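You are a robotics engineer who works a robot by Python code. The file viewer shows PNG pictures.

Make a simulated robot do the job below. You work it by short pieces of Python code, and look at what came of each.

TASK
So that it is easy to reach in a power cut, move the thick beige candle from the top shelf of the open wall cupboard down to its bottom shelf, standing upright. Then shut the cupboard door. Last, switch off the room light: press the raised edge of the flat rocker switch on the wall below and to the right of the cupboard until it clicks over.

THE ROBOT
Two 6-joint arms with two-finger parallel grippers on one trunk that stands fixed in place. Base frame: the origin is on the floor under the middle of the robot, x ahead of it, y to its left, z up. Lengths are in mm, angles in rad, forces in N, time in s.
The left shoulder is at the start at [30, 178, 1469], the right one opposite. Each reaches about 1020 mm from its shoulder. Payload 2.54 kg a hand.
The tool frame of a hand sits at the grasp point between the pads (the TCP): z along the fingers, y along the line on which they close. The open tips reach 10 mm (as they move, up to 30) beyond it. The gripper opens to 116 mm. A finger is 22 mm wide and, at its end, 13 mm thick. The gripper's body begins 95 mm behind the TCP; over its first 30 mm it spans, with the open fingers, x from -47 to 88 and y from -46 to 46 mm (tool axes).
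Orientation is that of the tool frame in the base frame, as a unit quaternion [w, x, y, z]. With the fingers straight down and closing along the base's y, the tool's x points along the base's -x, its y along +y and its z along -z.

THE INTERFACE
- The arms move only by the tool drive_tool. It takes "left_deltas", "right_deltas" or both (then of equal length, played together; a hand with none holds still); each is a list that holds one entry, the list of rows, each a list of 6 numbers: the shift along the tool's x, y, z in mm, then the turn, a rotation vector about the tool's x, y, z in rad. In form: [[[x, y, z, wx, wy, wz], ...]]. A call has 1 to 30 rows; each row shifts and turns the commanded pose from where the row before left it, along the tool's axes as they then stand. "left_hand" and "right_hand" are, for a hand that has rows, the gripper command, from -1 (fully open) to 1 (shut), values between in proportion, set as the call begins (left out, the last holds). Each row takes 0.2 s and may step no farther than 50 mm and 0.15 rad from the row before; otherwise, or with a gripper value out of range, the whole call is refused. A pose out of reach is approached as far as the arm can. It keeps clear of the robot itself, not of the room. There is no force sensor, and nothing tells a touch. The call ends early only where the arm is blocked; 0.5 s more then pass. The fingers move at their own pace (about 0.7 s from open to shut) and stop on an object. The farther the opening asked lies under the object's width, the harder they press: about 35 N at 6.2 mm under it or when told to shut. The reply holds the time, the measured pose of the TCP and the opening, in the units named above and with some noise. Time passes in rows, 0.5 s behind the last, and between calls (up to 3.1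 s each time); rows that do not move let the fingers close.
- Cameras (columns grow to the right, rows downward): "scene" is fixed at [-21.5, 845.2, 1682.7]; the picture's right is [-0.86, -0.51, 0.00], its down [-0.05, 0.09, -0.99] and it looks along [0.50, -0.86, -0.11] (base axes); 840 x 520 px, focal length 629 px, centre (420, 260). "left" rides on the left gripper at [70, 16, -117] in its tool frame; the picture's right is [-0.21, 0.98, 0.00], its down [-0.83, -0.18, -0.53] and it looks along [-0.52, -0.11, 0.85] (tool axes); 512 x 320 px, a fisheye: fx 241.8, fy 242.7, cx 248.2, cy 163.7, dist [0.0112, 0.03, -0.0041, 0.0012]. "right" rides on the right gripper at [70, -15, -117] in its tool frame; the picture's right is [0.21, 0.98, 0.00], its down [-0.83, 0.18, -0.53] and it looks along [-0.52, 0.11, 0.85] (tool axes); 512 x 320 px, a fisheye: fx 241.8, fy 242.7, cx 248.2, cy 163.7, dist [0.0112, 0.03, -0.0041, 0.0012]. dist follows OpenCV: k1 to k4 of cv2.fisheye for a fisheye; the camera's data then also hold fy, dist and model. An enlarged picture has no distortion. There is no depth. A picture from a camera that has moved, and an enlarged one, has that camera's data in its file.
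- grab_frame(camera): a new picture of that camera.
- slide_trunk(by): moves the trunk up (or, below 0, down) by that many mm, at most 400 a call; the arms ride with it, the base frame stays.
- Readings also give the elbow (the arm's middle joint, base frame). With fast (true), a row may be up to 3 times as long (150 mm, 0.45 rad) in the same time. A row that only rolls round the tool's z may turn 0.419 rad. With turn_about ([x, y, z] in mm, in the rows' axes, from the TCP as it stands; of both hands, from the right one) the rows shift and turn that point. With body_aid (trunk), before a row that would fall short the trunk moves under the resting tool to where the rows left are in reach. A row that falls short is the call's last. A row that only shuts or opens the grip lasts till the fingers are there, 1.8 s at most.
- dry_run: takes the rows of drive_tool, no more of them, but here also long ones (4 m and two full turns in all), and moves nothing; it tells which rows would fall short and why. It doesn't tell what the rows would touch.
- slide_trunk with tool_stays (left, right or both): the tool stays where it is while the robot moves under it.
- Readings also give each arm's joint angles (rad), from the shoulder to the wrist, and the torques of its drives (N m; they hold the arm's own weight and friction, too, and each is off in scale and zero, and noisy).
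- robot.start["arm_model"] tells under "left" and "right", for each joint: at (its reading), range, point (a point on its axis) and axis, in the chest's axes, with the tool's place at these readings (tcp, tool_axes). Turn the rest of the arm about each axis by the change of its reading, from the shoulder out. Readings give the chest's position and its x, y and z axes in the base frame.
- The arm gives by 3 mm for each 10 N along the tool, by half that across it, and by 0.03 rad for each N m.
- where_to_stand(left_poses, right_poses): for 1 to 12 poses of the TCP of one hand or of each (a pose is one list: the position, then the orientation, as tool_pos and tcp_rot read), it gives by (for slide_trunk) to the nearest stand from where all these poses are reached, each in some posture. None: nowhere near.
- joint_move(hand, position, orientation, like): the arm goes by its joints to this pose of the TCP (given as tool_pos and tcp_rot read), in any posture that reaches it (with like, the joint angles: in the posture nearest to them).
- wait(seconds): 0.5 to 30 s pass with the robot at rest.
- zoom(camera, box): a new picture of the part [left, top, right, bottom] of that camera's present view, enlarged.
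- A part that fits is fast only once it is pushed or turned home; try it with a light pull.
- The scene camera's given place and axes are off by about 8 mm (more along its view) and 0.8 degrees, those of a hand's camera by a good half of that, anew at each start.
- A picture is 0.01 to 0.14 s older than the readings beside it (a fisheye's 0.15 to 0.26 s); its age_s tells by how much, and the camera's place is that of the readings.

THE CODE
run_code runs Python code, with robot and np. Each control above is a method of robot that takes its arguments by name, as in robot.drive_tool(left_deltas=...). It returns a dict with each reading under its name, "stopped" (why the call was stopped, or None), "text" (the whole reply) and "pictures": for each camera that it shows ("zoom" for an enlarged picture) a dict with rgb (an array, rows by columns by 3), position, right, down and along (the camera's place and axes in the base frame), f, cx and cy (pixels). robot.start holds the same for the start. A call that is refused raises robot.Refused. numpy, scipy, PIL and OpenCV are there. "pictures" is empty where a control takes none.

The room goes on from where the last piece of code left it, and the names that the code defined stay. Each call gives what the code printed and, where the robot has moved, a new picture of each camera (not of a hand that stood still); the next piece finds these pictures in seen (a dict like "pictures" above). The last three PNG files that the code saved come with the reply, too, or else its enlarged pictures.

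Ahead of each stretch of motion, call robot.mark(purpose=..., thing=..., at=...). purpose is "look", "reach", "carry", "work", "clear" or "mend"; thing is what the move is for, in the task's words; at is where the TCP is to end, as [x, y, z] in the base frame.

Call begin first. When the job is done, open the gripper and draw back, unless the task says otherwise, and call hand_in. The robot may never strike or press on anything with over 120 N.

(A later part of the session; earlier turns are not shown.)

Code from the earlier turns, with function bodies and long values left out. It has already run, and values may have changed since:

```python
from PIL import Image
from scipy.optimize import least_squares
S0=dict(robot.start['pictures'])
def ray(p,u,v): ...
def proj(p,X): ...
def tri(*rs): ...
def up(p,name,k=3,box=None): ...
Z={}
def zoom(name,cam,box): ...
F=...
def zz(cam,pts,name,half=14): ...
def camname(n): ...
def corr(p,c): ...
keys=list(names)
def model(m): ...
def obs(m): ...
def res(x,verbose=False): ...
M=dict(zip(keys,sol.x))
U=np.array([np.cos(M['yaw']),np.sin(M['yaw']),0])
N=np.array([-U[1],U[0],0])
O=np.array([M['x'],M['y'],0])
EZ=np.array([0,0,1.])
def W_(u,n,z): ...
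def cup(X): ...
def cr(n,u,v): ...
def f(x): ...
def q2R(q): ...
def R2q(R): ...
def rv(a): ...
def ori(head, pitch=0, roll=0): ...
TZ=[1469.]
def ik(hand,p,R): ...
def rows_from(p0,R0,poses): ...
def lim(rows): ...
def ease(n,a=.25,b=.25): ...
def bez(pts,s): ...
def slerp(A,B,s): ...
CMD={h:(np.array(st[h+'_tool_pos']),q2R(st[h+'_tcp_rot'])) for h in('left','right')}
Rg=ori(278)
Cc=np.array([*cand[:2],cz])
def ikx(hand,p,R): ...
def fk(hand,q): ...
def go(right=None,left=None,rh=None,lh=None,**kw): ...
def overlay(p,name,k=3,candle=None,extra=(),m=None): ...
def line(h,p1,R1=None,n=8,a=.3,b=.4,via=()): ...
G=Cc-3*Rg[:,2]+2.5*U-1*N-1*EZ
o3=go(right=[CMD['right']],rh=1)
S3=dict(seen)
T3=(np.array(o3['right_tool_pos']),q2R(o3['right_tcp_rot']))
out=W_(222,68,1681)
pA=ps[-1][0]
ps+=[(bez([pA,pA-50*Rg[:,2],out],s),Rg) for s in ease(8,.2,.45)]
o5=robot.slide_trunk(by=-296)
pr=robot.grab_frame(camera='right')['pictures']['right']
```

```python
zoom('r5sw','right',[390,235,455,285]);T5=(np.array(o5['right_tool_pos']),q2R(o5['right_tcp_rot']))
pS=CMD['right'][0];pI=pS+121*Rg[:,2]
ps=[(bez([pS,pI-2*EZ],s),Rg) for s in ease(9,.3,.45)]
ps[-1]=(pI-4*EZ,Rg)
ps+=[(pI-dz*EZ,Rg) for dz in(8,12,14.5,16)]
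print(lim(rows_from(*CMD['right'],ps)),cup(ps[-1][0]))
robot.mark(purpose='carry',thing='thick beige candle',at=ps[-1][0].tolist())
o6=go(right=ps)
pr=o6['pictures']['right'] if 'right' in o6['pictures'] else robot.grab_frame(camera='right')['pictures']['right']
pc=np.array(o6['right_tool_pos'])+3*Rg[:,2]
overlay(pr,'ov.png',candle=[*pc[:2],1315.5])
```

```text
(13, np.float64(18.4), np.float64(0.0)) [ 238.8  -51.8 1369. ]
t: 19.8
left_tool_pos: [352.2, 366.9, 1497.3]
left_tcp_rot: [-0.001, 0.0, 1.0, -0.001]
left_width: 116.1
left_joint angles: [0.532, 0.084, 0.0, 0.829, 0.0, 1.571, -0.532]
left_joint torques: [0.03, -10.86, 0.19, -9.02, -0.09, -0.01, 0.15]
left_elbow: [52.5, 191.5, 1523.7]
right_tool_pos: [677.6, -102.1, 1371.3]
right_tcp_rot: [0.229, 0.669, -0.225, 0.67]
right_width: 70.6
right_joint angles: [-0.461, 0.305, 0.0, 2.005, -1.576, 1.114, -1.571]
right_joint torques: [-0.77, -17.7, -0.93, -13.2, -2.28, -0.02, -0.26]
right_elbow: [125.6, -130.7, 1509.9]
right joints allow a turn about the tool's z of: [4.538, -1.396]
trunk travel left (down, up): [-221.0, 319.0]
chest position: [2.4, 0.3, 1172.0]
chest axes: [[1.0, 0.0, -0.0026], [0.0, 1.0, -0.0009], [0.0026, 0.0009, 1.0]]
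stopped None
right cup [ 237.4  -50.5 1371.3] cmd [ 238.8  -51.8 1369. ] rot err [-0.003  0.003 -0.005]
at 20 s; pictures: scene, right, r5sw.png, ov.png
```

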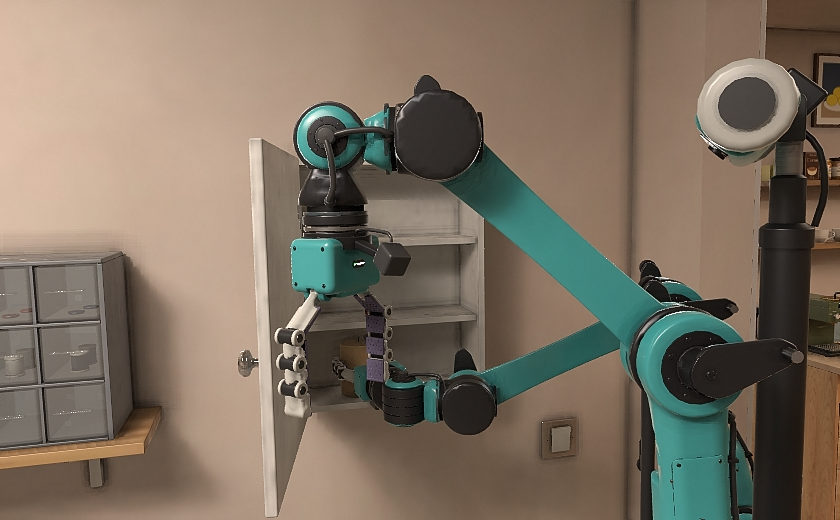

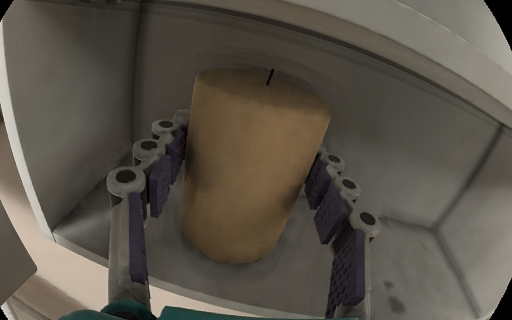

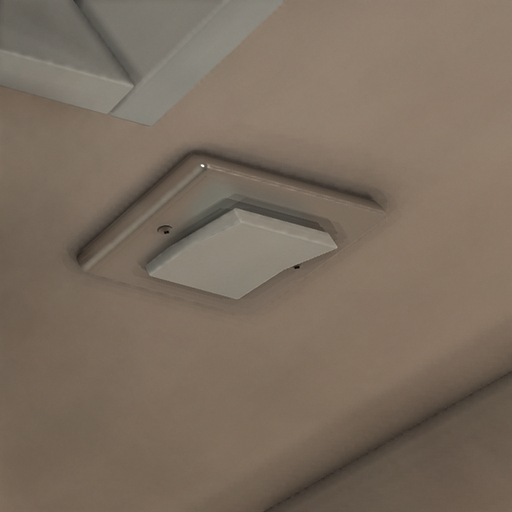

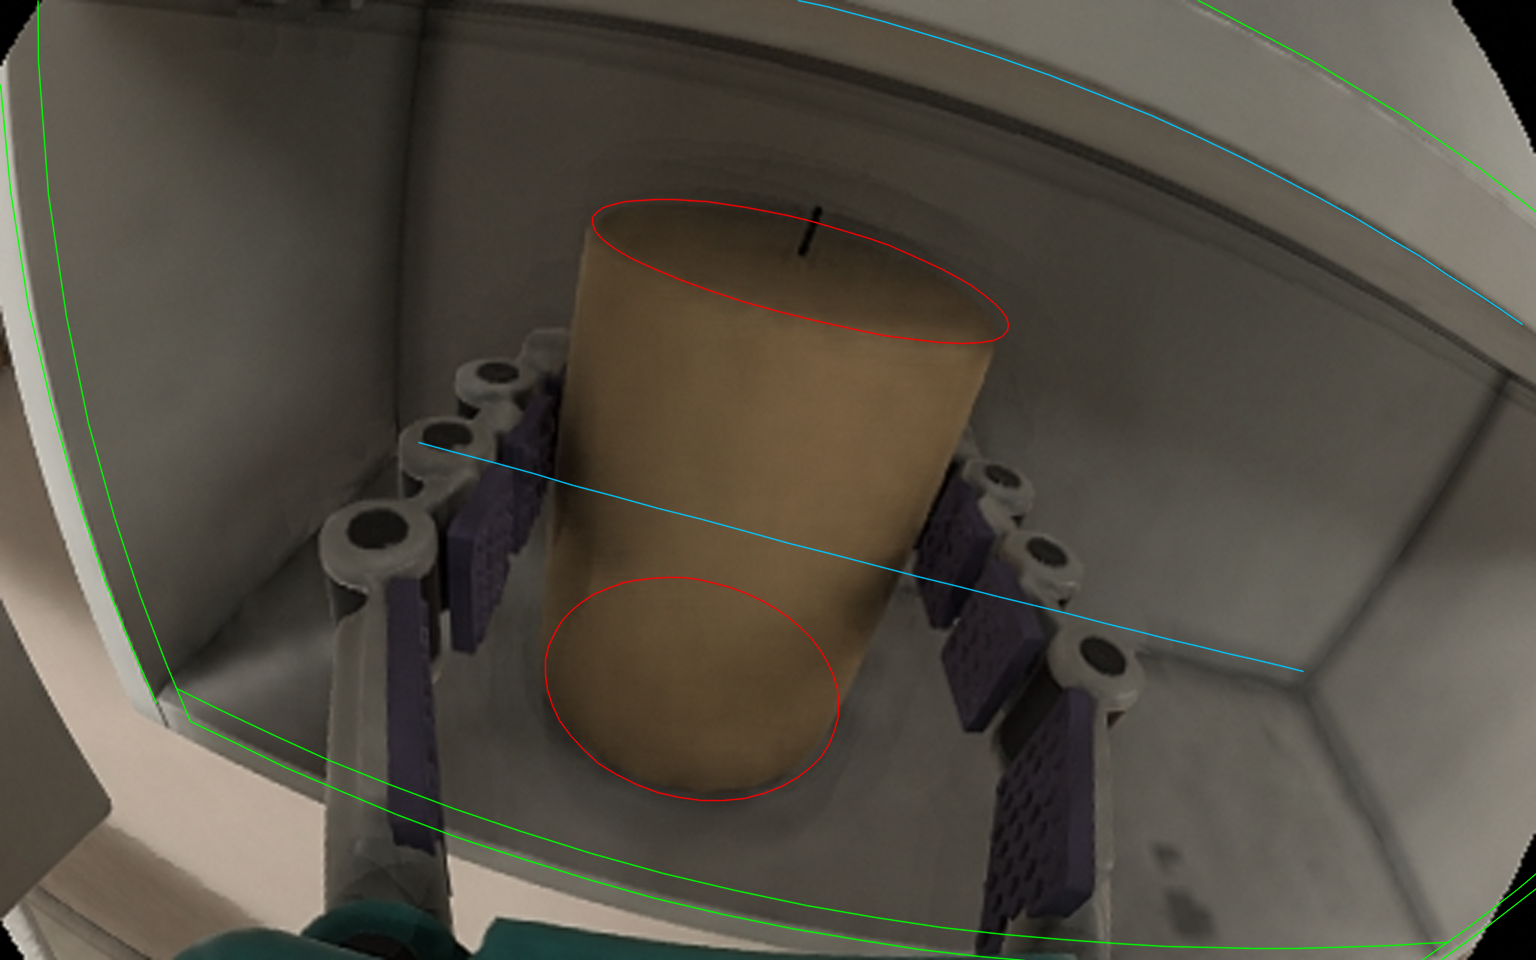

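```python
S6=dict(seen);T6=(np.array(o6['right_tool_pos']),q2R(o6['right_tcp_rot']))
zoom('r6a','right',[170,200,300,300]);zoom('r6b','right',[370,200,500,320]);zoom('r6c','right',[20,190,120,290]);zoom('s6','scene',[320,345,400,415])
Image.fromarray(np.hstack([Z[k]['rgb'] for k in('r6a','r6b','r6c')])).save('m.png')
Image.fromarray(Z['s6']['rgb']).save('s.png')
overlay(S3['right'],'ov.png',candle=[*(T3[0]+3*Rg[:,2])[:2],1611.3])
```

```text
at 20 s; pictures: m.png, s.png, ov.png
```

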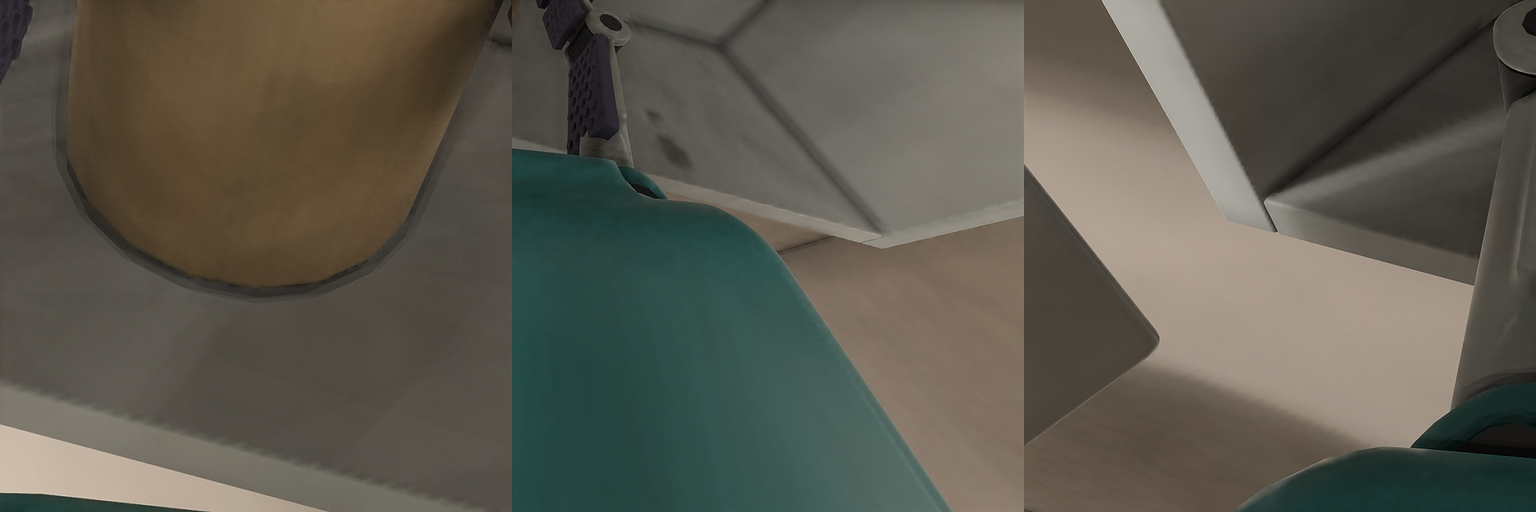

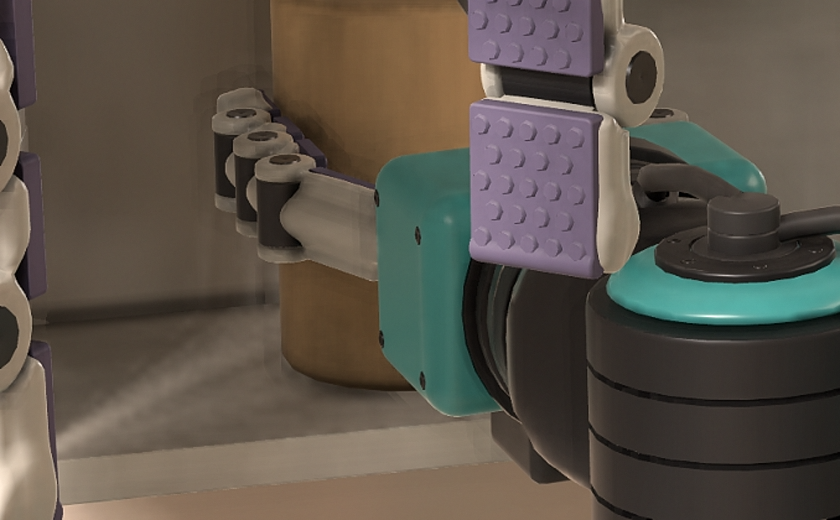

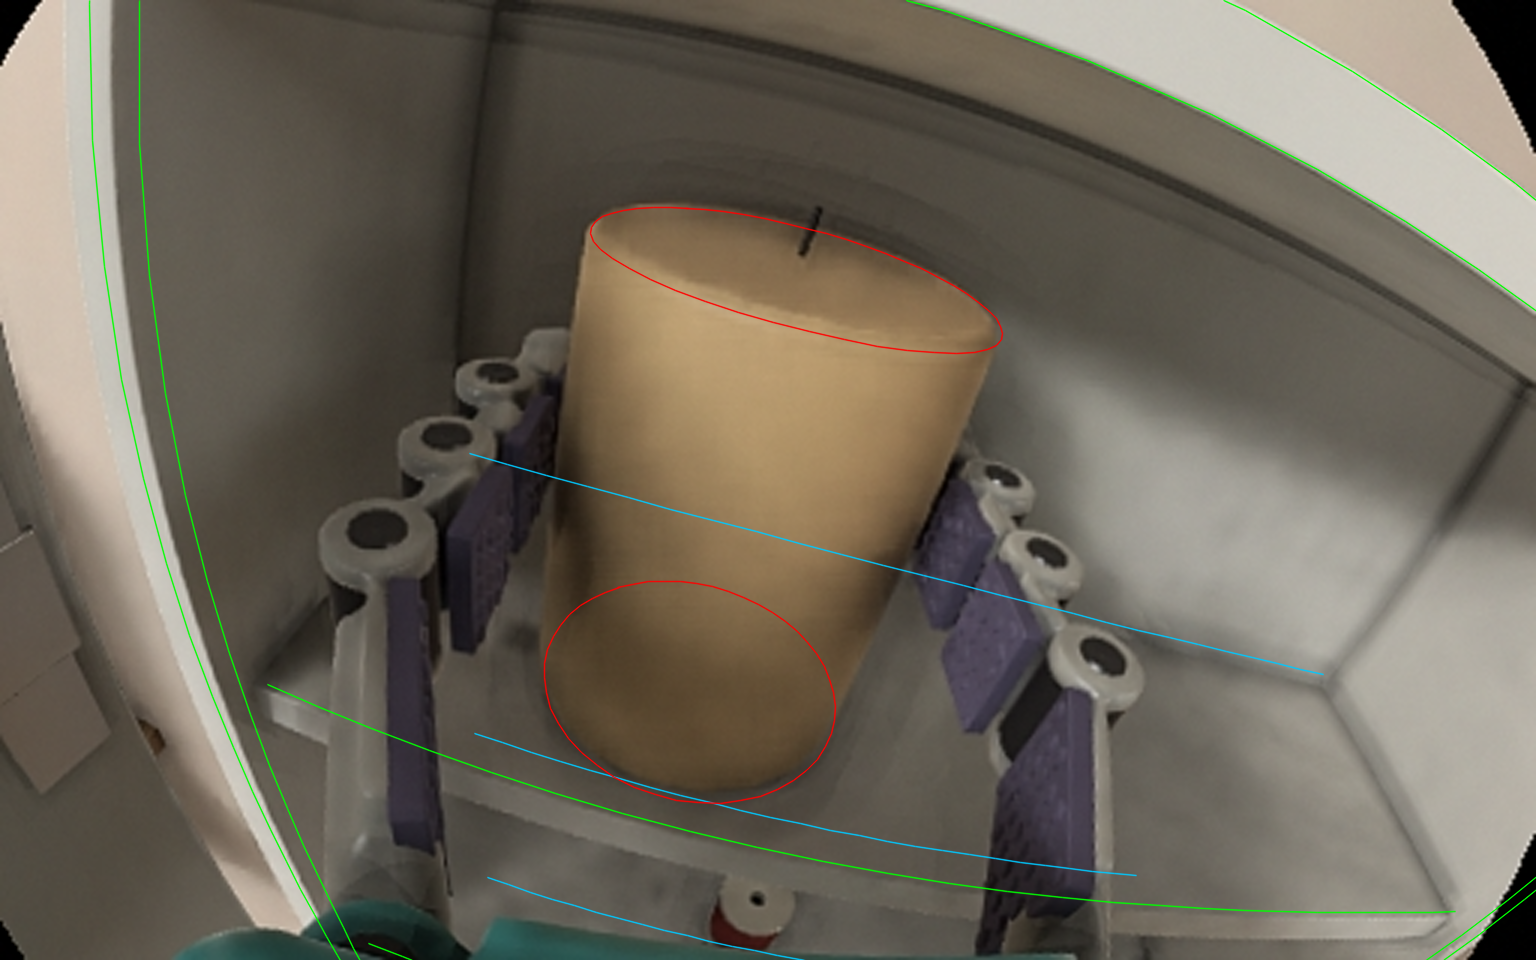

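```python
p=CMD['right'][0]-2.5*EZ
robot.mark(purpose='carry',thing='thick beige candle',at=p.tolist())
o7=go(right=[(p,Rg)])
```

```text
t: 20.3
left_tool_pos: [351.7, 367.3, 1497.3]
left_tcp_rot: [-0.001, 0.0, 1.0, -0.001]
left_width: 116.1
left_joint angles: [0.532, 0.084, 0.0, 0.829, 0.0, 1.571, -0.532]
left_joint torques: [-0.08, -11.11, 0.13, -8.33, -0.09, 0.0, 0.16]
left_elbow: [52.5, 191.5, 1523.7]
right_tool_pos: [677.1, -102.4, 1370.9]
right_tcp_rot: [0.229, 0.669, -0.226, 0.67]
right_width: 70.6
right_joint angles: [-0.459, 0.305, 0.0, 2.009, -1.576, 1.112, -1.569]
right_joint torques: [0.5, -17.49, -0.91, -11.32, -0.95, 0.3, -0.29]
right_elbow: [125.6, -130.7, 1509.9]
right joints allow a turn about the tool's z of: [4.538, -1.396]
trunk travel left (down, up): [-221.0, 319.0]
chest position: [2.0, 0.6, 1172.1]
chest axes: [[1.0, 0.0001, -0.0023], [-0.0001, 1.0, -0.0012], [0.0023, 0.0012, 1.0]]
stopped None
right cup [ 236.8  -50.4 1370.9] cmd [ 238.8  -51.8 1366.5] rot err [-0.004  0.003 -0.004]
at 20 s; pictures: scene, right
```

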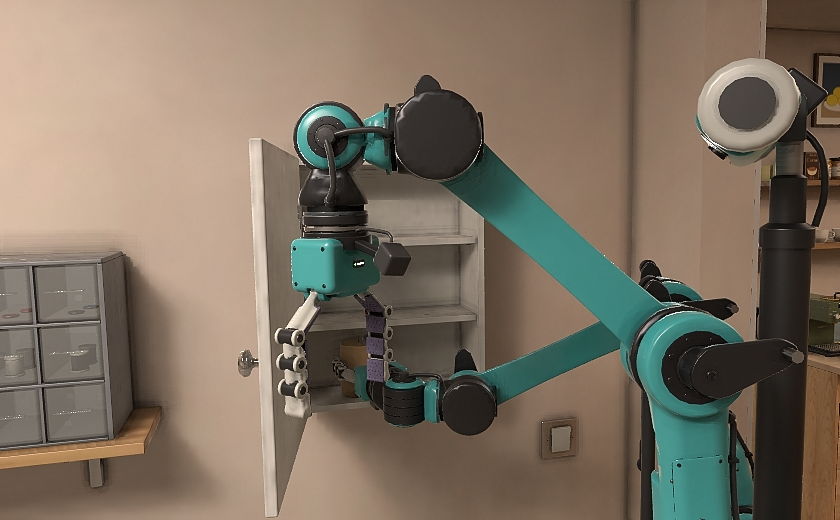

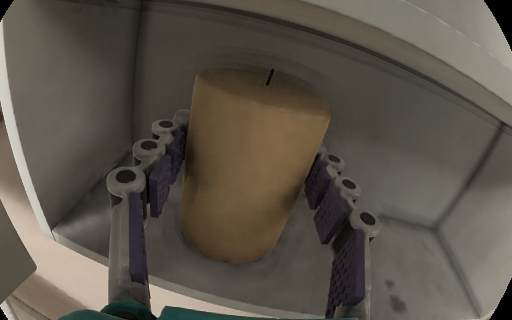

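```python
p=CMD['right'][0];pb=p+3*EZ-115*Rg[:,2]
ps=[(p,Rg),(p+1*EZ,Rg),(p+2*EZ,Rg)]+[(bez([p+2*EZ,pb],s),Rg) for s in ease(7,.35,.3)]
robot.mark(purpose='clear',thing='thick beige candle',at=pb.tolist())
o8=go(right=ps,rh=-0.72)
T8=(np.array(o8['right_tool_pos']),q2R(o8['right_tcp_rot']))
zoom('r8a','right',[90,110,190,200]);zoom('r8b','right',[350,190,450,280]);zoom('r8c','right',[375,235,455,290])
Image.fromarray(np.hstack([Z[k]['rgb'] for k in('r8a','r8b','r8c')])).save('m.png')
```

```text
t: 24.0
left_tool_pos: [351.9, 367.1, 1497.3]
left_tcp_rot: [-0.001, 0.0, 1.0, -0.001]
left_width: 116.1
left_joint angles: [0.531, 0.084, 0.0, 0.829, 0.0, 1.571, -0.531]
left_joint torques: [0.02, -10.72, 0.45, -8.82, -0.11, -0.03, 0.1]
left_elbow: [54.7, 193.1, 1527.5]
right_tool_pos: [585.6, -32.0, 1371.8]
right_tcp_rot: [0.229, 0.67, -0.224, 0.67]
right_width: 99.6
right_joint angles: [-0.684, 0.204, 0.0, 2.037, -1.574, 1.335, -1.573]
right_joint torques: [-1.04, -14.79, -0.82, -12.16, -1.72, 0.01, -0.23]
right_elbow: [84.1, -130.3, 1519.7]
right joints allow a turn about the tool's z of: [4.538, -1.396]
trunk travel left (down, up): [-221.0, 319.0]
chest position: [1.7, 0.5, 1172.0]
chest axes: [[1.0, 0.0, -0.0021], [0.0, 1.0, -0.0011], [0.0021, 0.0011, 1.0]]
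stopped None
right cup [ 221.3   64.  1371.8] cmd [ 222.8   62.1 1369.5] rot err [-0.001  0.002 -0.007]
at 24 s; pictures: scene, right, r8b.png, r8c.png, m.png
```

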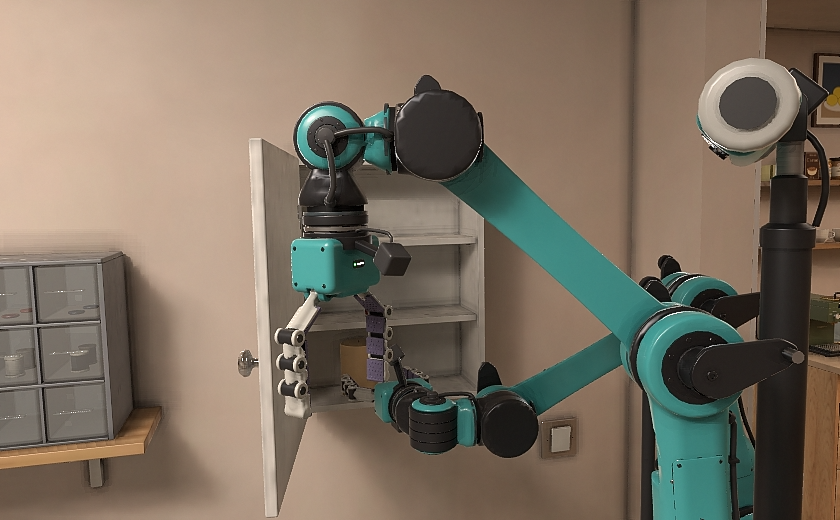

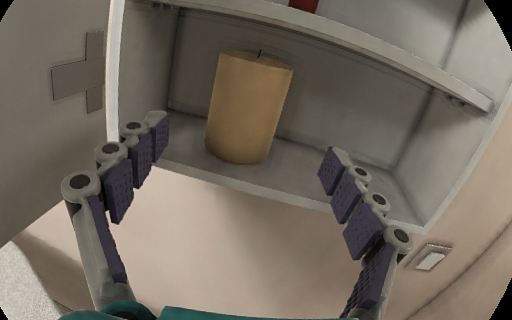

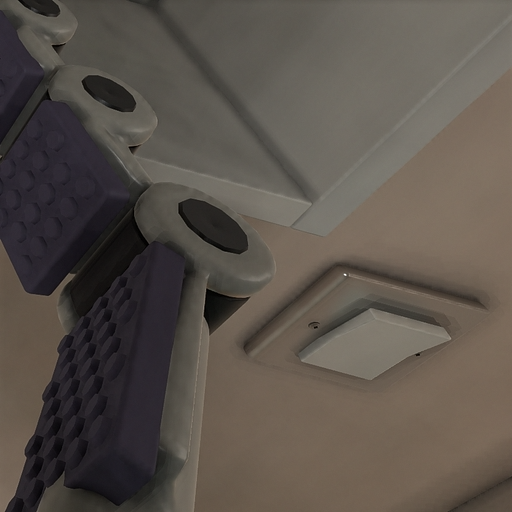

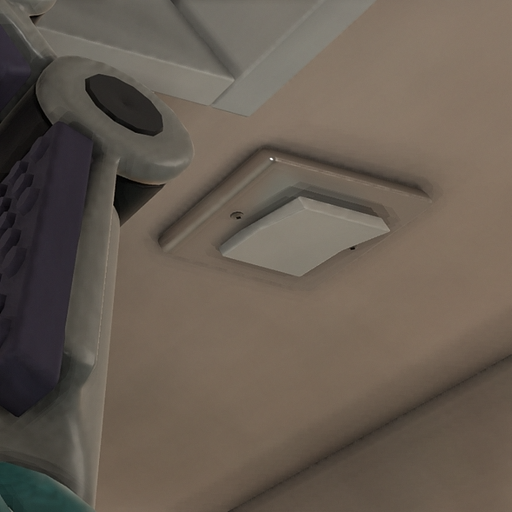

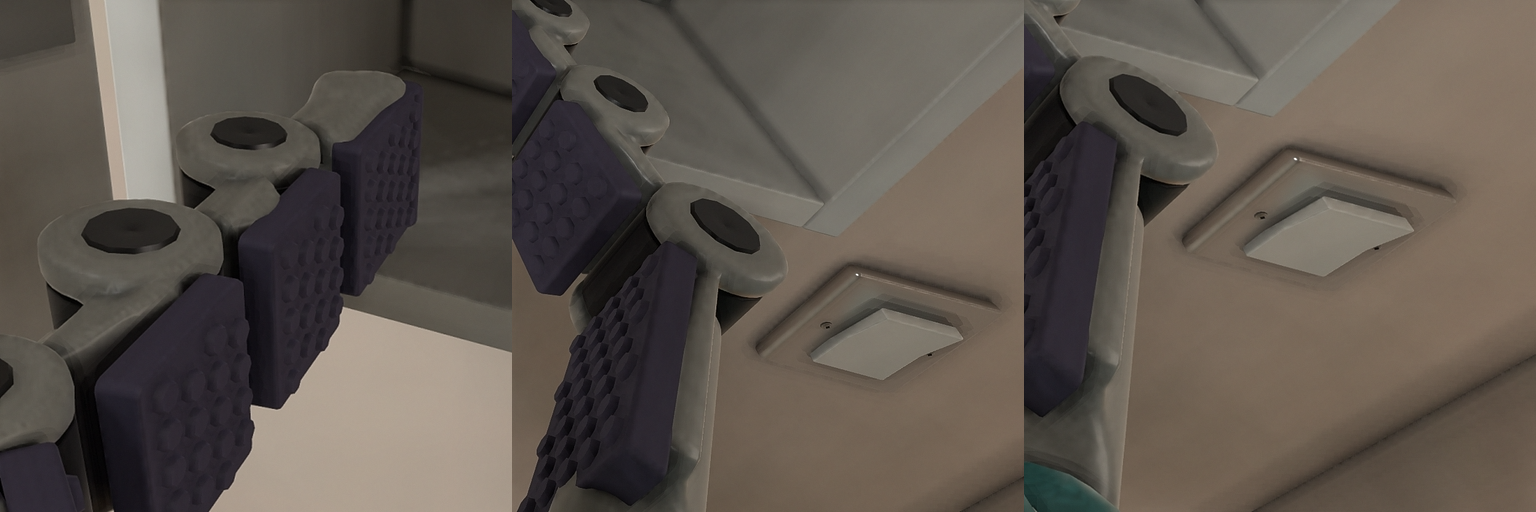

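```python
def camname(n):
    return 'scene' if Z[n]['rgb'].shape[1]==840 else ('left' if n[0]=='l' else 'right')
def corr2(p,c):
    B=np.c_[p['right'],p['down'],p['along']];q=dict(p);q['position']=np.array(p['position'])+B@c[:3];B2=B@rv(c[3:])
    q['right'],q['down'],q['along']=B2.T;return q
obs0=obs
def obs2(m):
    P=model(m);t=m['t'];H=m['H'];W=m['W'];D=m['D']
    return obs0(m)+[
(P(0,0,H),[('r1c',476,159)]),(P(t,0,H),[('r1c',451,152)]),(P(t,0,H-t),[('r1c',425,176)]),
(P(W-t,0,H-t),[('r1a',39,8)]),
(P(W,0,0),[('r6c',203,221),('r1b',42,319)]),(P(W-t,0,0),[('r6c',253,232)]),(P(W-t,0,t),[('r6c',241,200)]),
(P(0,0,0),[('r6b',371,248),('r8c',249,117),('r5sw',152,126)]),(P(t,0,0),[('r8c',211,106),('r5sw',109,113)]),(P(t,0,t),[('r8c',236,80),('r5sw',135,86)]),
(P(m['spu'],m['spn'],m['spz']-m['z']),[('r1b',220,191)]),
(P(m['s1u'],m['s1n'],t),[('r6b',163,153)]),(P(m['s2u'],m['s2n'],t),[('r1b',176,303)]),
(P(m['su']+m['sw'],m['sn'],m['sz']-m['z']),[('r8c',237,216),('r5sw',166,231)]),
([m['hx'],m['hy'],m['dz0']],[('r6c',138,342)]),
]
OB=[obs2]
def res2(x,verbose=False):
    m=dict(zip(keys,x));C=dict(zip(['scene','right','left'],x[len(keys):].reshape(3,6)));r=[]
    for X,ob in OB[0](m):
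        for n,u,v in ob:
            p=corr2(Z[n],C[camname(n)]);e=(proj(p,X)-[u,v])/p['f']*np.linalg.norm(np.array(X)-p['position'])
            r+=list(e/1.2)
            if verbose and np.abs(e).max()>1.3: print(n,u,v,e.round(1))
    for k,(a,b) in dict(scene=(7,.012),right=(3,.007),left=(4,.007)).items(): r+=list(C[k][:3]/a)+list(C[k][3:]/b)
    r+=[(m['tipz']-10)/3,(m['bk']-6)/3]
    return np.array(r)
sol2=least_squares(res2,np.r_[[M[k] for k in keys],np.zeros(18)],x_scale='jac',loss='soft_l1')
M2=dict(zip(keys,sol2.x));C2=dict(zip(['scene','right','left'],sol2.x[len(keys):].reshape(3,6)))
res2(sol2.x,True)
print({k:round(float(M2[k]),3) for k in keys});print({k:v.round(4) for k,v in C2.items()})
P2=model(M2)
def cr2(n,u,v): return ray(corr2(Z[n],C2[camname(n)]),u,v)
print('corners',cup(P2(0,0,0)),cup(P2(M2['W'],0,0)),'door',cup([M2['dx'],M2['dy'],M2['dz1']]),cup([M2['hx'],M2['hy'],M2['dz0']]))
for k,e in dict(rockTR=('r8c',390,231),rockTL=('r8c',304,207),rockBR=('r8c',299,277),rockBL=('r8c',222,255)).items():
    X,e=tri(*[cr2(*a) for a in F[k]+[e]]);print(k,X,cup(X),e)
X,e=tri(cr2('sa',45,74),cr2('lb',364,348));print('door outer top',cup(X),e)
o,d=ray(corr2(S0['scene'],C2['scene']),632,200);print('room corner',cup(o+d*((-128-(o-O)@N)/(d@N))))
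for hd,pt in((270,20),(255,20),(245,20),(255,30),(245,30),(260,35),(250,40)):
    R=ori(hd,pt);p=W_(-220,-112,1166)-75*R[:,2]
    print(hd,pt,ikx('right',p,R).round(2),cup(p-245*R[:,2]),robot.dry_run(right_deltas=[rows_from(*CMD['right'],[(p,R)]).tolist()])['text'])
```

```text
R3 303 216 [ 1.3 -0.3]
la 181 107 [0.4 2.9]
sb 769 106 [ 1.7 -0. ]
sa 709 166 [-0.2 -1.8]
sb 254 409 [0.1 4.9]
G1 488 446 [-1.3  0.1]
r1c 476 159 [-1.3 -0.3]
r1a 39 8 [-3.3 -0.8]
r6c 203 221 [ 1.8 -0.4]
r1b 42 319 [-4.3 -0.3]
r6c 253 232 [1.7 0.4]
r6b 371 248 [3.6 0.5]
r5sw 152 126 [-2.  -0.7]
r5sw 109 113 [-1.5 -0.1]
r8c 236 80 [1.9 0.9]
r8c 237 216 [2.4 0.8]
r5sw 166 231 [-2.3 -2.3]
{'x': 473.641, 'y': -233.302, 'z': 1301.274, 'yaw': 0.786, 'W': 357.107, 'H': 458.959, 'D': 127.873, 't': 11.126, 's1': 159.635, 's2': 307.944, 'rec': 8.097, 'bk': 11.289, 'dx': 497.784, 'dy': 316.383, 'dz0': 1304.01, 'dz1': 1758.474, 'hx': 699.322, 'hy': 25.897, 'su': -220.727, 'sn': -120.309, 'sz': 1143.16, 'sw': 30.912, 'spu': 208.483, 'spn': -60.819, 'spz': 1493.982, 's1u': 107.85, 's1n': -13.094, 's2u': 216.926, 's2n': -47.926, 'tipz': 9.312}
{'scene': array([  3.8079,  -4.3624, -14.755 ,   0.0079,  -0.0061,   0.0177]), 'right': array([ 0.9454,  0.5604,  3.4132, -0.0001,  0.0014, -0.0079]), 'left': array([-0.8449, -2.3663,  7.8236,  0.0004,  0.0032,  0.0053])}
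corners [   0.1   -0.3 1301.3] [ 357.2    1.6 1301.3] door [ 403.9  373.4 1758.5] [ 342.9   25.2 1304. ]
rockTR [ 381.3 -484.2 1169.7] [-242.  -113.7 1169.7] [1.0, 0.9, 0.3, 0.7]
rockTL [ 411.9 -453.6 1169.7] [-198.7 -113.5 1169.7] [0.5, 1.0, 0.3, 1.0]
rockBR [ 385.5 -487.7 1115. ] [-241.5 -119.1 1115. ] [1.0, 0.4, 0.5, 0.9]
rockBL [ 416.1 -457.3 1115.1] [-198.3 -119.  1115.1] [0.7, 0.2, 0.3, 0.8]
door outer top [ 417.7  371.4 1758.8] [0.3, 0.3]
room corner [-397.4 -128.  1674. ]
270 20 [-0.45 -0.56  2.22 -0.74  0.48 -2.34] [-220.   188.7 1275.4] every row is in reach
255 20 [-0.13 -0.31  2.37 -1.14  0.97 -1.82] [-142.2  178.5 1275.4] every row is in reach
245 20 [-0.02 -0.13  2.43 -1.2   1.23 -1.7 ] [ -92.9  160.5 1275.4] every row is in reach
255 30 [-0.21 -0.42  2.12 -0.91  0.96 -1.99] [-148.3  155.7 1326. ] every row is in reach
245 30 [-0.1  -0.26  2.19 -1.    1.19 -1.81] [-102.9  139.2 1326. ] every row is in reach
260 35 [-0.33 -0.49  2.   -0.7   0.85 -2.23] [-174.5  146.1 1349.5] every row is in reach
250 40 [-0.25 -0.37  1.99 -0.75  1.07 -2.05] [-136.2  118.4 1371.7] every row is in reach
at 24 s; pictures: scene
```

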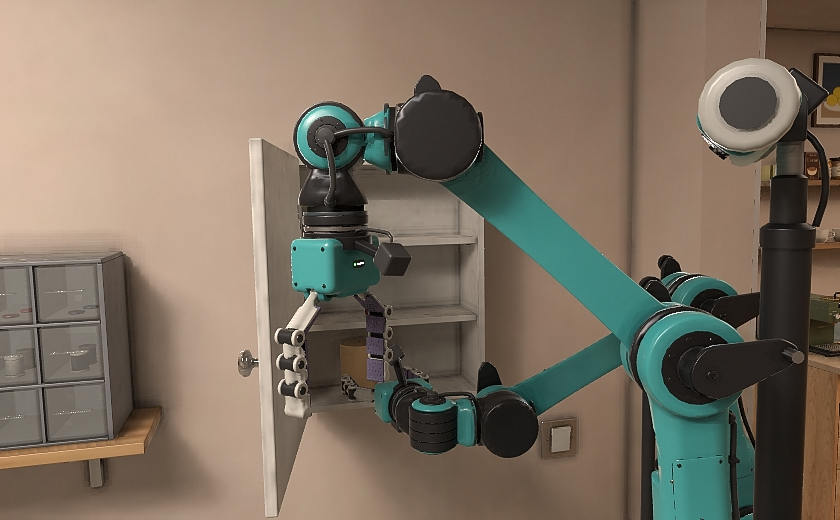

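```python
Rs=ori(256,25)
TIP=np.array([9,-6,27.])   # leading corner of the shut finger tips, tool frame (estimate)
sw=W_(-220.3,-114.5,1162)
hov=sw+50*N+8*EZ-Rs@TIP
p0,R0=CMD['right']
psR=[(bez([p0,W_(100,120,1365),W_(-190,130,1270),hov],s),slerp(R0,Rs,s)) for s in ease(20,.2,.35)]
for p,R in psR: print(cup(p),cup(p-245*R[:,2]),cup(p+R@[0,-60,28]),ikx('right',p,R).round(2))
r=rows_from(p0,R0,psR);print(lim(r),robot.dry_run(right_deltas=[r.tolist()])['text'])
Hh=np.array([359.5,20.])
def dvec(a): a=np.radians(a);return np.cos(a)*U+np.sin(a)*N
def doorpose(al,gap=0,rho=305,z=1420):
    R=ori(245+(al-80)*0.17,20,180);m=dvec(al-90)
    X=W_(*Hh,z)+rho*dvec(al)+(-2.5+gap)*m
    return X+12*m-17*R[:,2],R
pL,RL=doorpose(80,gap=22)
p0,R0=CMD['left'];qa=ikx('left',p0,R0);qb=ikx('left',pL,RL);print(qa.round(2),qb.round(2))
psL=[]
for s in ease(18,.2,.3):
    _,R=fk('left',qa+(qb-qa)*s);p=bez([p0,W_(400,500,1450),pL-85*RL[:,2]+15*U-25*EZ,pL],s);psL.append((p,R))
    print(cup(p),cup(p-245*R[:,2]),cup(p+R@[0,0,28]),cup(p+R@[88,0,-110]),ik('left',p,R))
r=rows_from(p0,R0,psL);print(lim(r),robot.dry_run(left_deltas=[r.tolist()])['text'])
for al in range(80,181,10): p,R=doorpose(al);print(al,cup(p),cup(p-245*R[:,2]),ik('left',p,R))
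```

```text
[ 218.3   64.2 1369.3] [ 185.3  306.9 1370.6] [ 281.5   44.5 1369.2] [ 0.68  0.21  2.04 -1.57  1.34 -1.57]
[ 204.5   69.9 1368.3] [ 174.7  313.  1373.2] [ 267.5   49.4 1367.9] [ 0.7   0.18  2.04 -1.55  1.36 -1.57]
[ 182.    77.7 1365.6] [ 156.9  321.2 1376.1] [ 244.5   56.  1364.9] [ 0.71  0.12  2.04 -1.53  1.4  -1.57]
[ 152.8   85.7 1360.8] [ 133.4  329.3 1377.7] [ 214.9   62.5 1359.5] [ 0.73  0.06  2.04 -1.5   1.44 -1.57]
[ 120.8   92.2 1354.1] [ 107.1  335.7 1377.7] [ 182.3   67.7 1352.2] [ 0.74 -0.02  2.04 -1.47  1.47 -1.57]
[  87.2   96.9 1345.7] [  79.1  339.9 1375.9] [ 148.    71.  1343.3] [ 0.75 -0.1   2.05 -1.45  1.51 -1.56]
[  52.4   99.7 1335.8] [  50.1  341.9 1372.7] [ 112.7   72.5 1332.8] [ 0.75 -0.18  2.04 -1.42  1.53 -1.56]
[  17.2  100.4 1324.5] [  20.5  341.4 1368. ] [  76.8   71.8 1320.8] [ 0.75 -0.27  2.03 -1.39  1.55 -1.55]
[ -17.7   98.6 1312. ] [  -8.9  338.3 1362.1] [  41.2   68.8 1307.5] [ 0.73 -0.36  2.02 -1.37  1.56 -1.55]
[ -51.9   94.4 1298.3] [ -37.5  332.3 1354.9] [   6.3   63.3 1293.1] [ 0.7  -0.46  2.   -1.34  1.55 -1.55]
[ -84.7   87.5 1283.7] [ -64.7  323.3 1346.8] [ -27.2   55.1 1277.7] [ 0.65 -0.56  1.97 -1.31  1.53 -1.56]
[-115.3   77.6 1268.1] [ -90.   311.2 1337.7] [ -58.6   44.1 1261.3] [ 0.57 -0.65  1.94 -1.28  1.47 -1.58]
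[-143.3   64.7 1251.8] [-112.6  295.6 1327.7] [ -87.4   30.  1244.1] [ 0.45 -0.72  1.92 -1.25  1.39 -1.61]
[-167.9   48.6 1235. ] [-131.9  276.5 1317.2] [-112.8   12.9 1226.4] [ 0.3  -0.76  1.92 -1.21  1.27 -1.67]
[-187.6   30.1 1218.6] [-146.7  255.  1306.7] [-133.3   -6.6 1209.2] [ 0.14 -0.74  1.97 -1.17  1.15 -1.73]
[-202.    10.9 1203.5] [-156.7  232.8 1296.9] [-148.4  -26.7 1193.3] [ 0.   -0.67  2.06 -1.11  1.04 -1.81]
[-211.1   -7.3 1190.9] [-162.3  212.  1288.5] [-158.2  -45.6 1180. ] [-0.1  -0.57  2.17 -1.07  0.97 -1.87]
[-216.3  -22.3 1181.3] [-164.7  194.9 1282.1] [-163.8  -61.  1169.9] [-0.17 -0.47  2.25 -1.03  0.93 -1.91]
[-218.6  -32.2 1175.3] [-165.5  183.7 1278.2] [-166.5  -71.2 1163.6] [-0.2  -0.41  2.31 -1.01  0.91 -1.94]
[-219.3  -35.6 1173.3] [-165.6  179.8 1276.8] [-167.2  -74.8 1161.4] [-0.21 -0.39  2.33 -1.    0.9  -1.95]
(20, np.float64(37.2), np.float64(0.036)) every row is in reach
[ 0.53  0.1   0.83 -0.    1.57  0.53] [ 0.66  0.44  1.52 -1.2   1.87  1.68]
[ 339.1  510.5 1497.5] [ 341.9  514.4 1742.5] [ 338.8  510.  1469.5] [ 278.8  575.1 1607.2] [  0.54   0.1    0.84  -0.02   1.58   0.56 634.16]
[ 347.3  508.4 1491.6] [ 355.9  523.4 1736. ] [ 346.3  506.7 1463.7] [ 292.2  580.5 1599.4] [  0.57   0.12   0.86  -0.07   1.59   0.63 633.63]
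[ 359.6  503.8 1483.6] [ 376.5  535.  1726. ] [ 357.7  500.3 1455.9] [ 312.4  586.5 1587.4] [  0.61   0.15   0.9   -0.14   1.62   0.73 633.32]
[ 373.8  496.8 1475.2] [ 399.7  546.1 1713.8] [ 370.9  491.2 1448. ] [ 335.5  590.8 1572.9] [  0.64   0.19   0.94  -0.22   1.65   0.83 633.49]
[ 388.1  488.  1467.6] [ 422.5  555.1 1700.7] [ 384.2  480.3 1441. ] [ 358.6  592.3 1557.5] [  0.67   0.23   0.97  -0.29   1.68   0.92 634.  ]
[ 402.1  477.5 1460.7] [ 444.5  562.1 1686.7] [ 397.3  467.8 1434.9] [ 381.3  591.1 1541.3] [  0.69   0.28   1.01  -0.37   1.71   1.01 634.62]
[ 415.5  465.6 1454.5] [ 465.4  567.2 1671.8] [ 409.8  454.  1429.7] [ 403.3  587.2 1524.5] [  0.7    0.32   1.05  -0.45   1.74   1.09 635.08]
[ 427.9  452.5 1449. ] [ 484.9  570.3 1656.1] [ 421.4  439.1 1425.3] [ 424.1  580.7 1507.2] [  0.71   0.36   1.09  -0.53   1.77   1.16 635.11]
[ 438.9  438.5 1444.1] [ 502.6  571.7 1639.6] [ 431.7  423.2 1421.8] [ 443.4  571.7 1489.8] [  0.72   0.39   1.13  -0.61   1.8    1.23 634.43]
[ 448.3  423.6 1439.8] [ 518.1  571.3 1622.5] [ 440.4  406.7 1419. ] [ 460.8  560.1 1472.3] [  0.72   0.42   1.17  -0.69   1.82   1.3  632.74]
[ 455.7  408.2 1436.2] [ 531.1  569.2 1604.7] [ 447.1  389.8 1416.9] [ 476.   546.3 1455. ] [  0.72   0.44   1.22  -0.78   1.84   1.36 629.76]
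[ 460.8  392.5 1433.1] [ 541.3  565.7 1586.5] [ 451.6  372.7 1415.5] [ 488.6  530.4 1438.3] [  0.71   0.46   1.27  -0.86   1.85   1.42 625.18]
[ 463.1  376.6 1430.5] [ 548.5  560.7 1567.8] [ 453.4  355.5 1414.8] [ 498.4  512.7 1422.4] [  0.7    0.47   1.33  -0.95   1.87   1.49 618.71]
[ 462.6  361.3 1428.5] [ 552.   554.6 1549.5] [ 452.3  339.2 1414.7] [ 504.7  494.1 1407.9] [  0.69   0.47   1.38  -1.03   1.87   1.55 610.4 ]
[ 459.5  348.  1427.2] [ 552.3  548.4 1533.3] [ 448.9  325.1 1415.1] [ 507.5  476.7 1396. ] [  0.68   0.46   1.44  -1.1    1.87   1.6  601.17]
[ 455.2  337.8 1426.4] [ 550.5  543.  1520.5] [ 444.3  314.4 1415.6] [ 507.8  462.6 1387.5] [  0.67   0.45   1.48  -1.16   1.87   1.65 592.62]
[ 451.6  331.5 1425.9] [ 548.4  539.3 1512.4] [ 440.6  307.8 1416.1] [ 507.1  453.5 1382.4] [  0.67   0.45   1.51  -1.19   1.87   1.67 586.52]
[ 450.2  329.4 1425.8] [ 547.5  538.  1509.6] [ 439.1  305.5 1416.2] [ 506.6  450.3 1380.7] [  0.66   0.44   1.52  -1.2    1.87   1.68 584.31]
(18, np.float64(18.9), np.float64(0.123)) every row is in reach
80 [ 428.6  333.2 1425.8] [ 525.9  541.8 1509.6] [  0.67   0.37   1.55  -1.2    1.87   1.68 566.5 ]
90 [ 375.3  339.7 1425.8] [ 466.4  551.1 1509.6] [  0.67   0.2    1.6   -1.21   1.85   1.68 519.35]
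100 [ 321.8  336.9 1425.8] [ 406.5  550.9 1509.6] [  0.66   0.03   1.62  -1.21   1.81   1.66 475.65]
110 [ 269.5  324.9 1425.8] [ 347.9  541.4 1509.6] [  0.61  -0.13   1.61  -1.22   1.74   1.63 437.48]
120 [ 220.2  304.1 1425.8] [ 292.1  522.8 1509.6] [  0.53  -0.28   1.58  -1.22   1.63   1.59 406.94]
130 [ 175.3  275.1 1425.8] [ 240.7  495.8 1509.6] [  0.39  -0.4    1.54  -1.22   1.48   1.54 385.63]
140 [ 136.   238.8 1425.8] [ 194.9  461.4 1509.6] [  0.21  -0.48   1.5   -1.21   1.27   1.46 374.16]
150 [ 103.7  196.3 1425.8] [ 155.9  420.5 1509.6] [ -0.01  -0.49   1.5   -1.16   1.05   1.36 372.22]
160 [  79.3  148.9 1425.8] [ 124.8  374.6 1509.6] [ -0.21  -0.44   1.52  -1.09   0.84   1.24 379.41]
170 [  63.5   98.1 1425.8] [ 102.3  325.  1509.6] [ -0.36  -0.34   1.56  -1.     0.68   1.11 395.47]
180 [  56.7   45.3 1425.8] [  88.8  273.3 1509.6] [ -0.46  -0.22   1.6   -0.9    0.58   0.98 419.62]
at 24 s; pictures: scene
```

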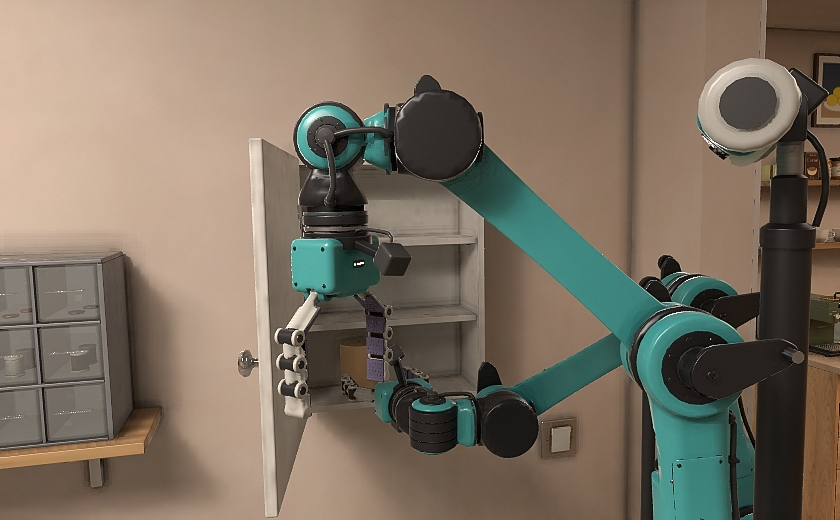

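```python
p0,R0=CMD['right']
psR=[(bez([p0,W_(90,95,1335),W_(-130,55,1215),hov],s),slerp(R0,Rs,s)) for s in ease(19,.2,.35)]
for p,R in psR: print(cup(p),cup(p-245*R[:,2]),cup(p+R@[0,-25,28]),cup(p+R@[88,-46,-95]),ikx('right',p,R).round(2))
r=rows_from(p0,R0,psR);print(lim(r),robot.dry_run(right_deltas=[r.tolist()])['text'])
```

```text
[ 217.4   63.4 1368.1] [ 184.6  306.1 1369.5] [ 245.9   39.  1367.9] [ 250.2  163.1 1456.7] [ 0.68  0.21  2.05 -1.56  1.34 -1.57]
[ 201.6   66.6 1363.5] [ 172.2  309.8 1369. ] [ 229.8   41.8 1363. ] [ 235.8  164.4 1453.8] [ 0.69  0.18  2.06 -1.55  1.36 -1.57]
[ 177.    70.2 1355.5] [ 152.8  313.7 1367. ] [ 204.7   44.8 1354.4] [ 213.1  165.  1448.2] [ 0.69  0.13  2.07 -1.52  1.39 -1.57]
[ 147.1   72.7 1344.7] [ 128.9  316.4 1363.1] [ 174.1   46.7 1342.9] [ 185.4  163.9 1440.2] [ 0.69  0.07  2.09 -1.49  1.41 -1.57]
[ 115.7   73.5 1332.4] [ 103.5  316.9 1357.7] [ 142.1   46.9 1329.9] [ 156.   160.9 1430.4] [ 0.69  0.01  2.12 -1.47  1.43 -1.57]
[  83.4   72.5 1318.8] [  77.2  315.3 1351.2] [ 109.1   45.3 1315.6] [ 125.7  156.  1419.4] [ 0.68 -0.06  2.14 -1.44  1.45 -1.57]
[  50.6   69.8 1304.4] [  50.3  311.6 1343.7] [  75.6   42.1 1300.4] [  94.7  149.3 1407.3] [ 0.66 -0.12  2.16 -1.41  1.45 -1.57]
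[  17.5   65.4 1289.2] [  23.2  305.9 1335.5] [  41.9   37.2 1284.5] [  63.5  140.9 1394.5] [ 0.63 -0.19  2.17 -1.38  1.45 -1.57]
[ -15.3   59.4 1273.8] [  -3.7  298.3 1326.9] [   8.4   30.8 1268.2] [  32.3  130.6 1381.2] [ 0.59 -0.25  2.19 -1.35  1.43 -1.58]
[ -47.5   51.8 1258.2] [ -30.2  288.7 1318.2] [ -24.6   22.8 1251.8] [   1.6  118.7 1367.7] [ 0.53 -0.32  2.2  -1.32  1.4  -1.59]
[ -78.8   42.6 1242.8] [ -55.7  277.2 1309.7] [ -56.6   13.2 1235.6] [ -28.3  105.1 1354.3] [ 0.46 -0.38  2.2  -1.29  1.35 -1.61]
[-108.8   31.9 1227.9] [ -80.   263.9 1301.5] [ -87.3    2.2 1219.9] [ -56.9   89.9 1341.2] [ 0.36 -0.43  2.2  -1.25  1.29 -1.64]
[-137.1   19.8 1213.7] [-102.7  248.7 1294. ] [-116.3  -10.2 1204.9] [ -84.    73.2 1328.7] [ 0.25 -0.47  2.21 -1.21  1.21 -1.69]
[-162.4    6.7 1201. ] [-122.7  232.4 1287.7] [-142.4  -23.5 1191.4] [-108.3   55.6 1317.5] [ 0.12 -0.48  2.22 -1.17  1.12 -1.74]
[-183.5   -6.3 1190.6] [-139.1  216.2 1282.9] [-164.1  -36.7 1180.2] [-128.5   38.5 1308.3] [ 0.01 -0.47  2.25 -1.12  1.04 -1.8 ]
[-199.6  -18.1 1182.7] [-151.3  201.6 1279.7] [-180.7  -48.6 1171.7] [-144.    23.2 1301.3] [-0.09 -0.45  2.28 -1.07  0.98 -1.86]
[-210.7  -27.5 1177.3] [-159.5  190.  1277.9] [-192.3  -58.1 1165.9] [-154.6   11.1 1296.7] [-0.16 -0.42  2.31 -1.03  0.93 -1.91]
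[-217.2  -33.5 1174.2] [-164.1  182.4 1277. ] [-199.   -64.2 1162.5] [-160.8    3.4 1294. ] [-0.2  -0.39  2.32 -1.01  0.91 -1.94]
[-219.3  -35.6 1173.3] [-165.6  179.8 1276.8] [-201.2  -66.3 1161.4] [-162.8    0.7 1293.2] [-0.21 -0.39  2.33 -1.    0.9  -1.95]
(19, np.float64(36.8), np.float64(0.038)) every row is in reach
at 24 s; pictures: scene
```

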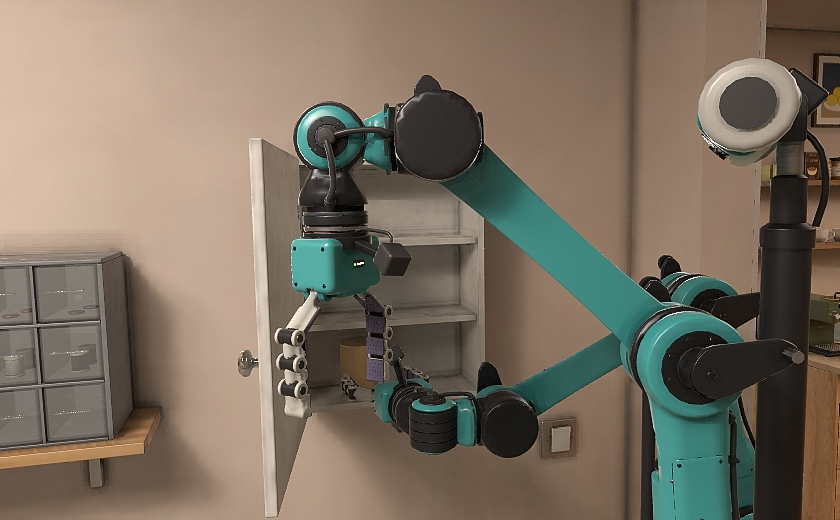

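```python
robot.mark(purpose='reach',thing='rocker switch',at=hov.tolist())
o9=go(right=psR,rh=1)
if o9['stopped'] is None:
    robot.mark(purpose='reach',thing='cupboard door',at=pL.tolist())
    o10=go(left=psL,lh=1)
```

```text
t: 29.1
left_tool_pos: [353.0, 365.7, 1499.7]
left_tcp_rot: [-0.001, 0.0, 1.0, -0.001]
left_width: 116.1
left_joint angles: [0.531, 0.087, 0.0, 0.831, 0.0, 1.571, -0.531]
left_joint torques: [0.13, -10.62, 0.44, -8.67, -0.12, -0.01, 0.13]
left_elbow: [57.8, 195.6, 1525.2]
right_tool_pos: [340.1, -414.2, 1176.6]
right_tcp_rot: [0.266, 0.732, -0.419, 0.466]
right_width: 0.0
right_joint angles: [0.225, -0.415, 0.0, 2.295, -0.997, 0.895, -1.953]
right_joint torques: [-0.83, -2.53, -0.86, -10.92, -1.26, -0.61, -0.21]
right_elbow: [-107.7, -145.2, 1498.0]
right joints allow a turn about the tool's z of: [4.887, -1.047]
trunk travel left (down, up): [-221.0, 319.0]
chest position: [2.0, -0.1, 1171.8]
chest axes: [[1.0, 0.0, -0.0013], [0.0, 1.0, -0.0003], [0.0013, 0.0003, 1.0]]
stopped None
right cup [-222.   -35.  1176.6] cmd [-219.3  -35.6 1173.3] rot err [-0.003 -0.001  0.003]
t: 33.8
left_tool_pos: [559.5, 318.6, 1426.1]
left_tcp_rot: [0.47, 0.472, 0.669, -0.33]
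left_width: 0.0
left_joint angles: [0.668, 0.429, 0.0, 1.515, 1.204, 1.876, -1.689]
left_joint torques: [0.36, -20.24, 0.15, -11.09, 1.65, 0.11, 0.1]
left_elbow: [143.5, 268.5, 1495.5]
right_tool_pos: [341.5, -414.3, 1174.5]
right_tcp_rot: [0.266, 0.733, -0.419, 0.466]
right_width: 0.0
right_joint angles: [0.225, -0.419, 0.0, 2.295, -0.998, 0.897, -1.951]
right_joint torques: [-0.54, -2.45, -0.92, -11.23, -1.16, -0.67, -0.24]
right_elbow: [-111.8, -145.9, 1496.3]
left joints allow a turn about the tool's z of: [1.222, -4.538]
trunk travel left (down, up): [-221.0, 319.0]
chest position: [2.5, 0.3, 1171.8]
chest axes: [[1.0, 0.0, -0.0017], [0.0, 1.0, -0.0007], [0.0017, 0.0007, 1.0]]
stopped None
left cup [ 449.4  331.6 1426.1] cmd [ 450.2  329.4 1425.8] rot err [-0.    -0.002  0.002]
at 34 s; pictures: scene, right, left
```

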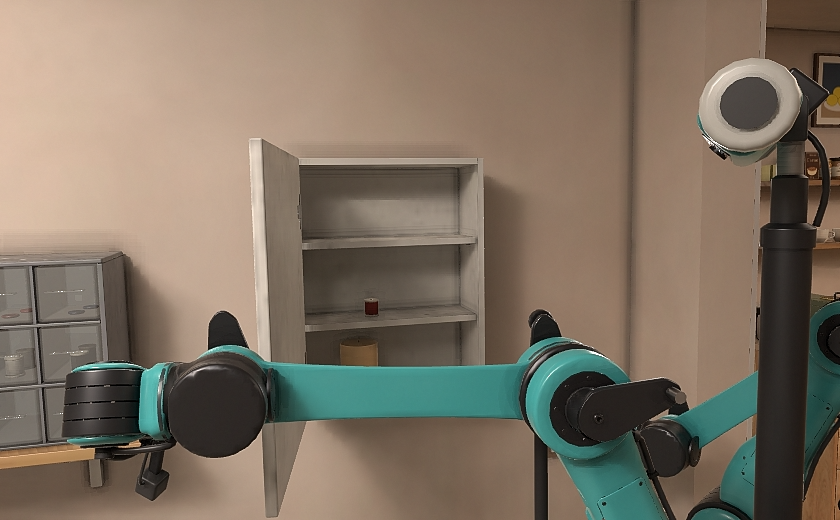

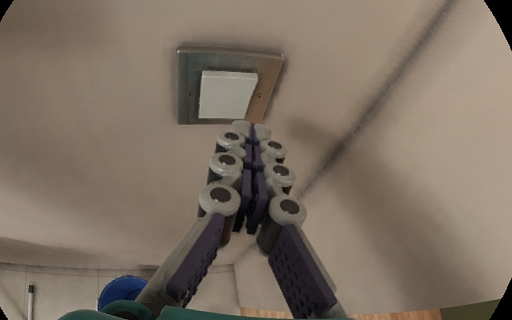

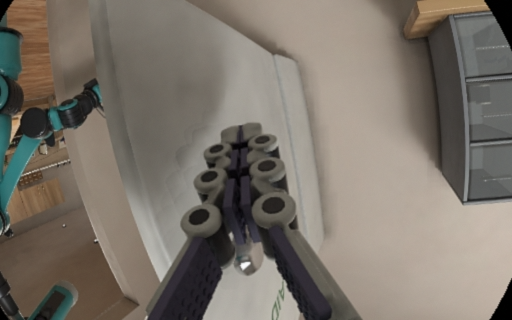

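```python
T10={h:(np.array(o10[h+'_tool_pos']),q2R(o10[h+'_tcp_rot'])) for h in('left','right')}
zoom('r10a','right',[170,35,300,165]);zoom('r10b','right',[220,105,285,165]);zoom('l10a','left',[205,110,285,180])
Image.fromarray(np.hstack([Z[k]['rgb'] for k in('r10a','r10b','l10a')])).save('m.png')
```

```text
at 34 s; pictures: r10b.png, l10a.png, m.png
```

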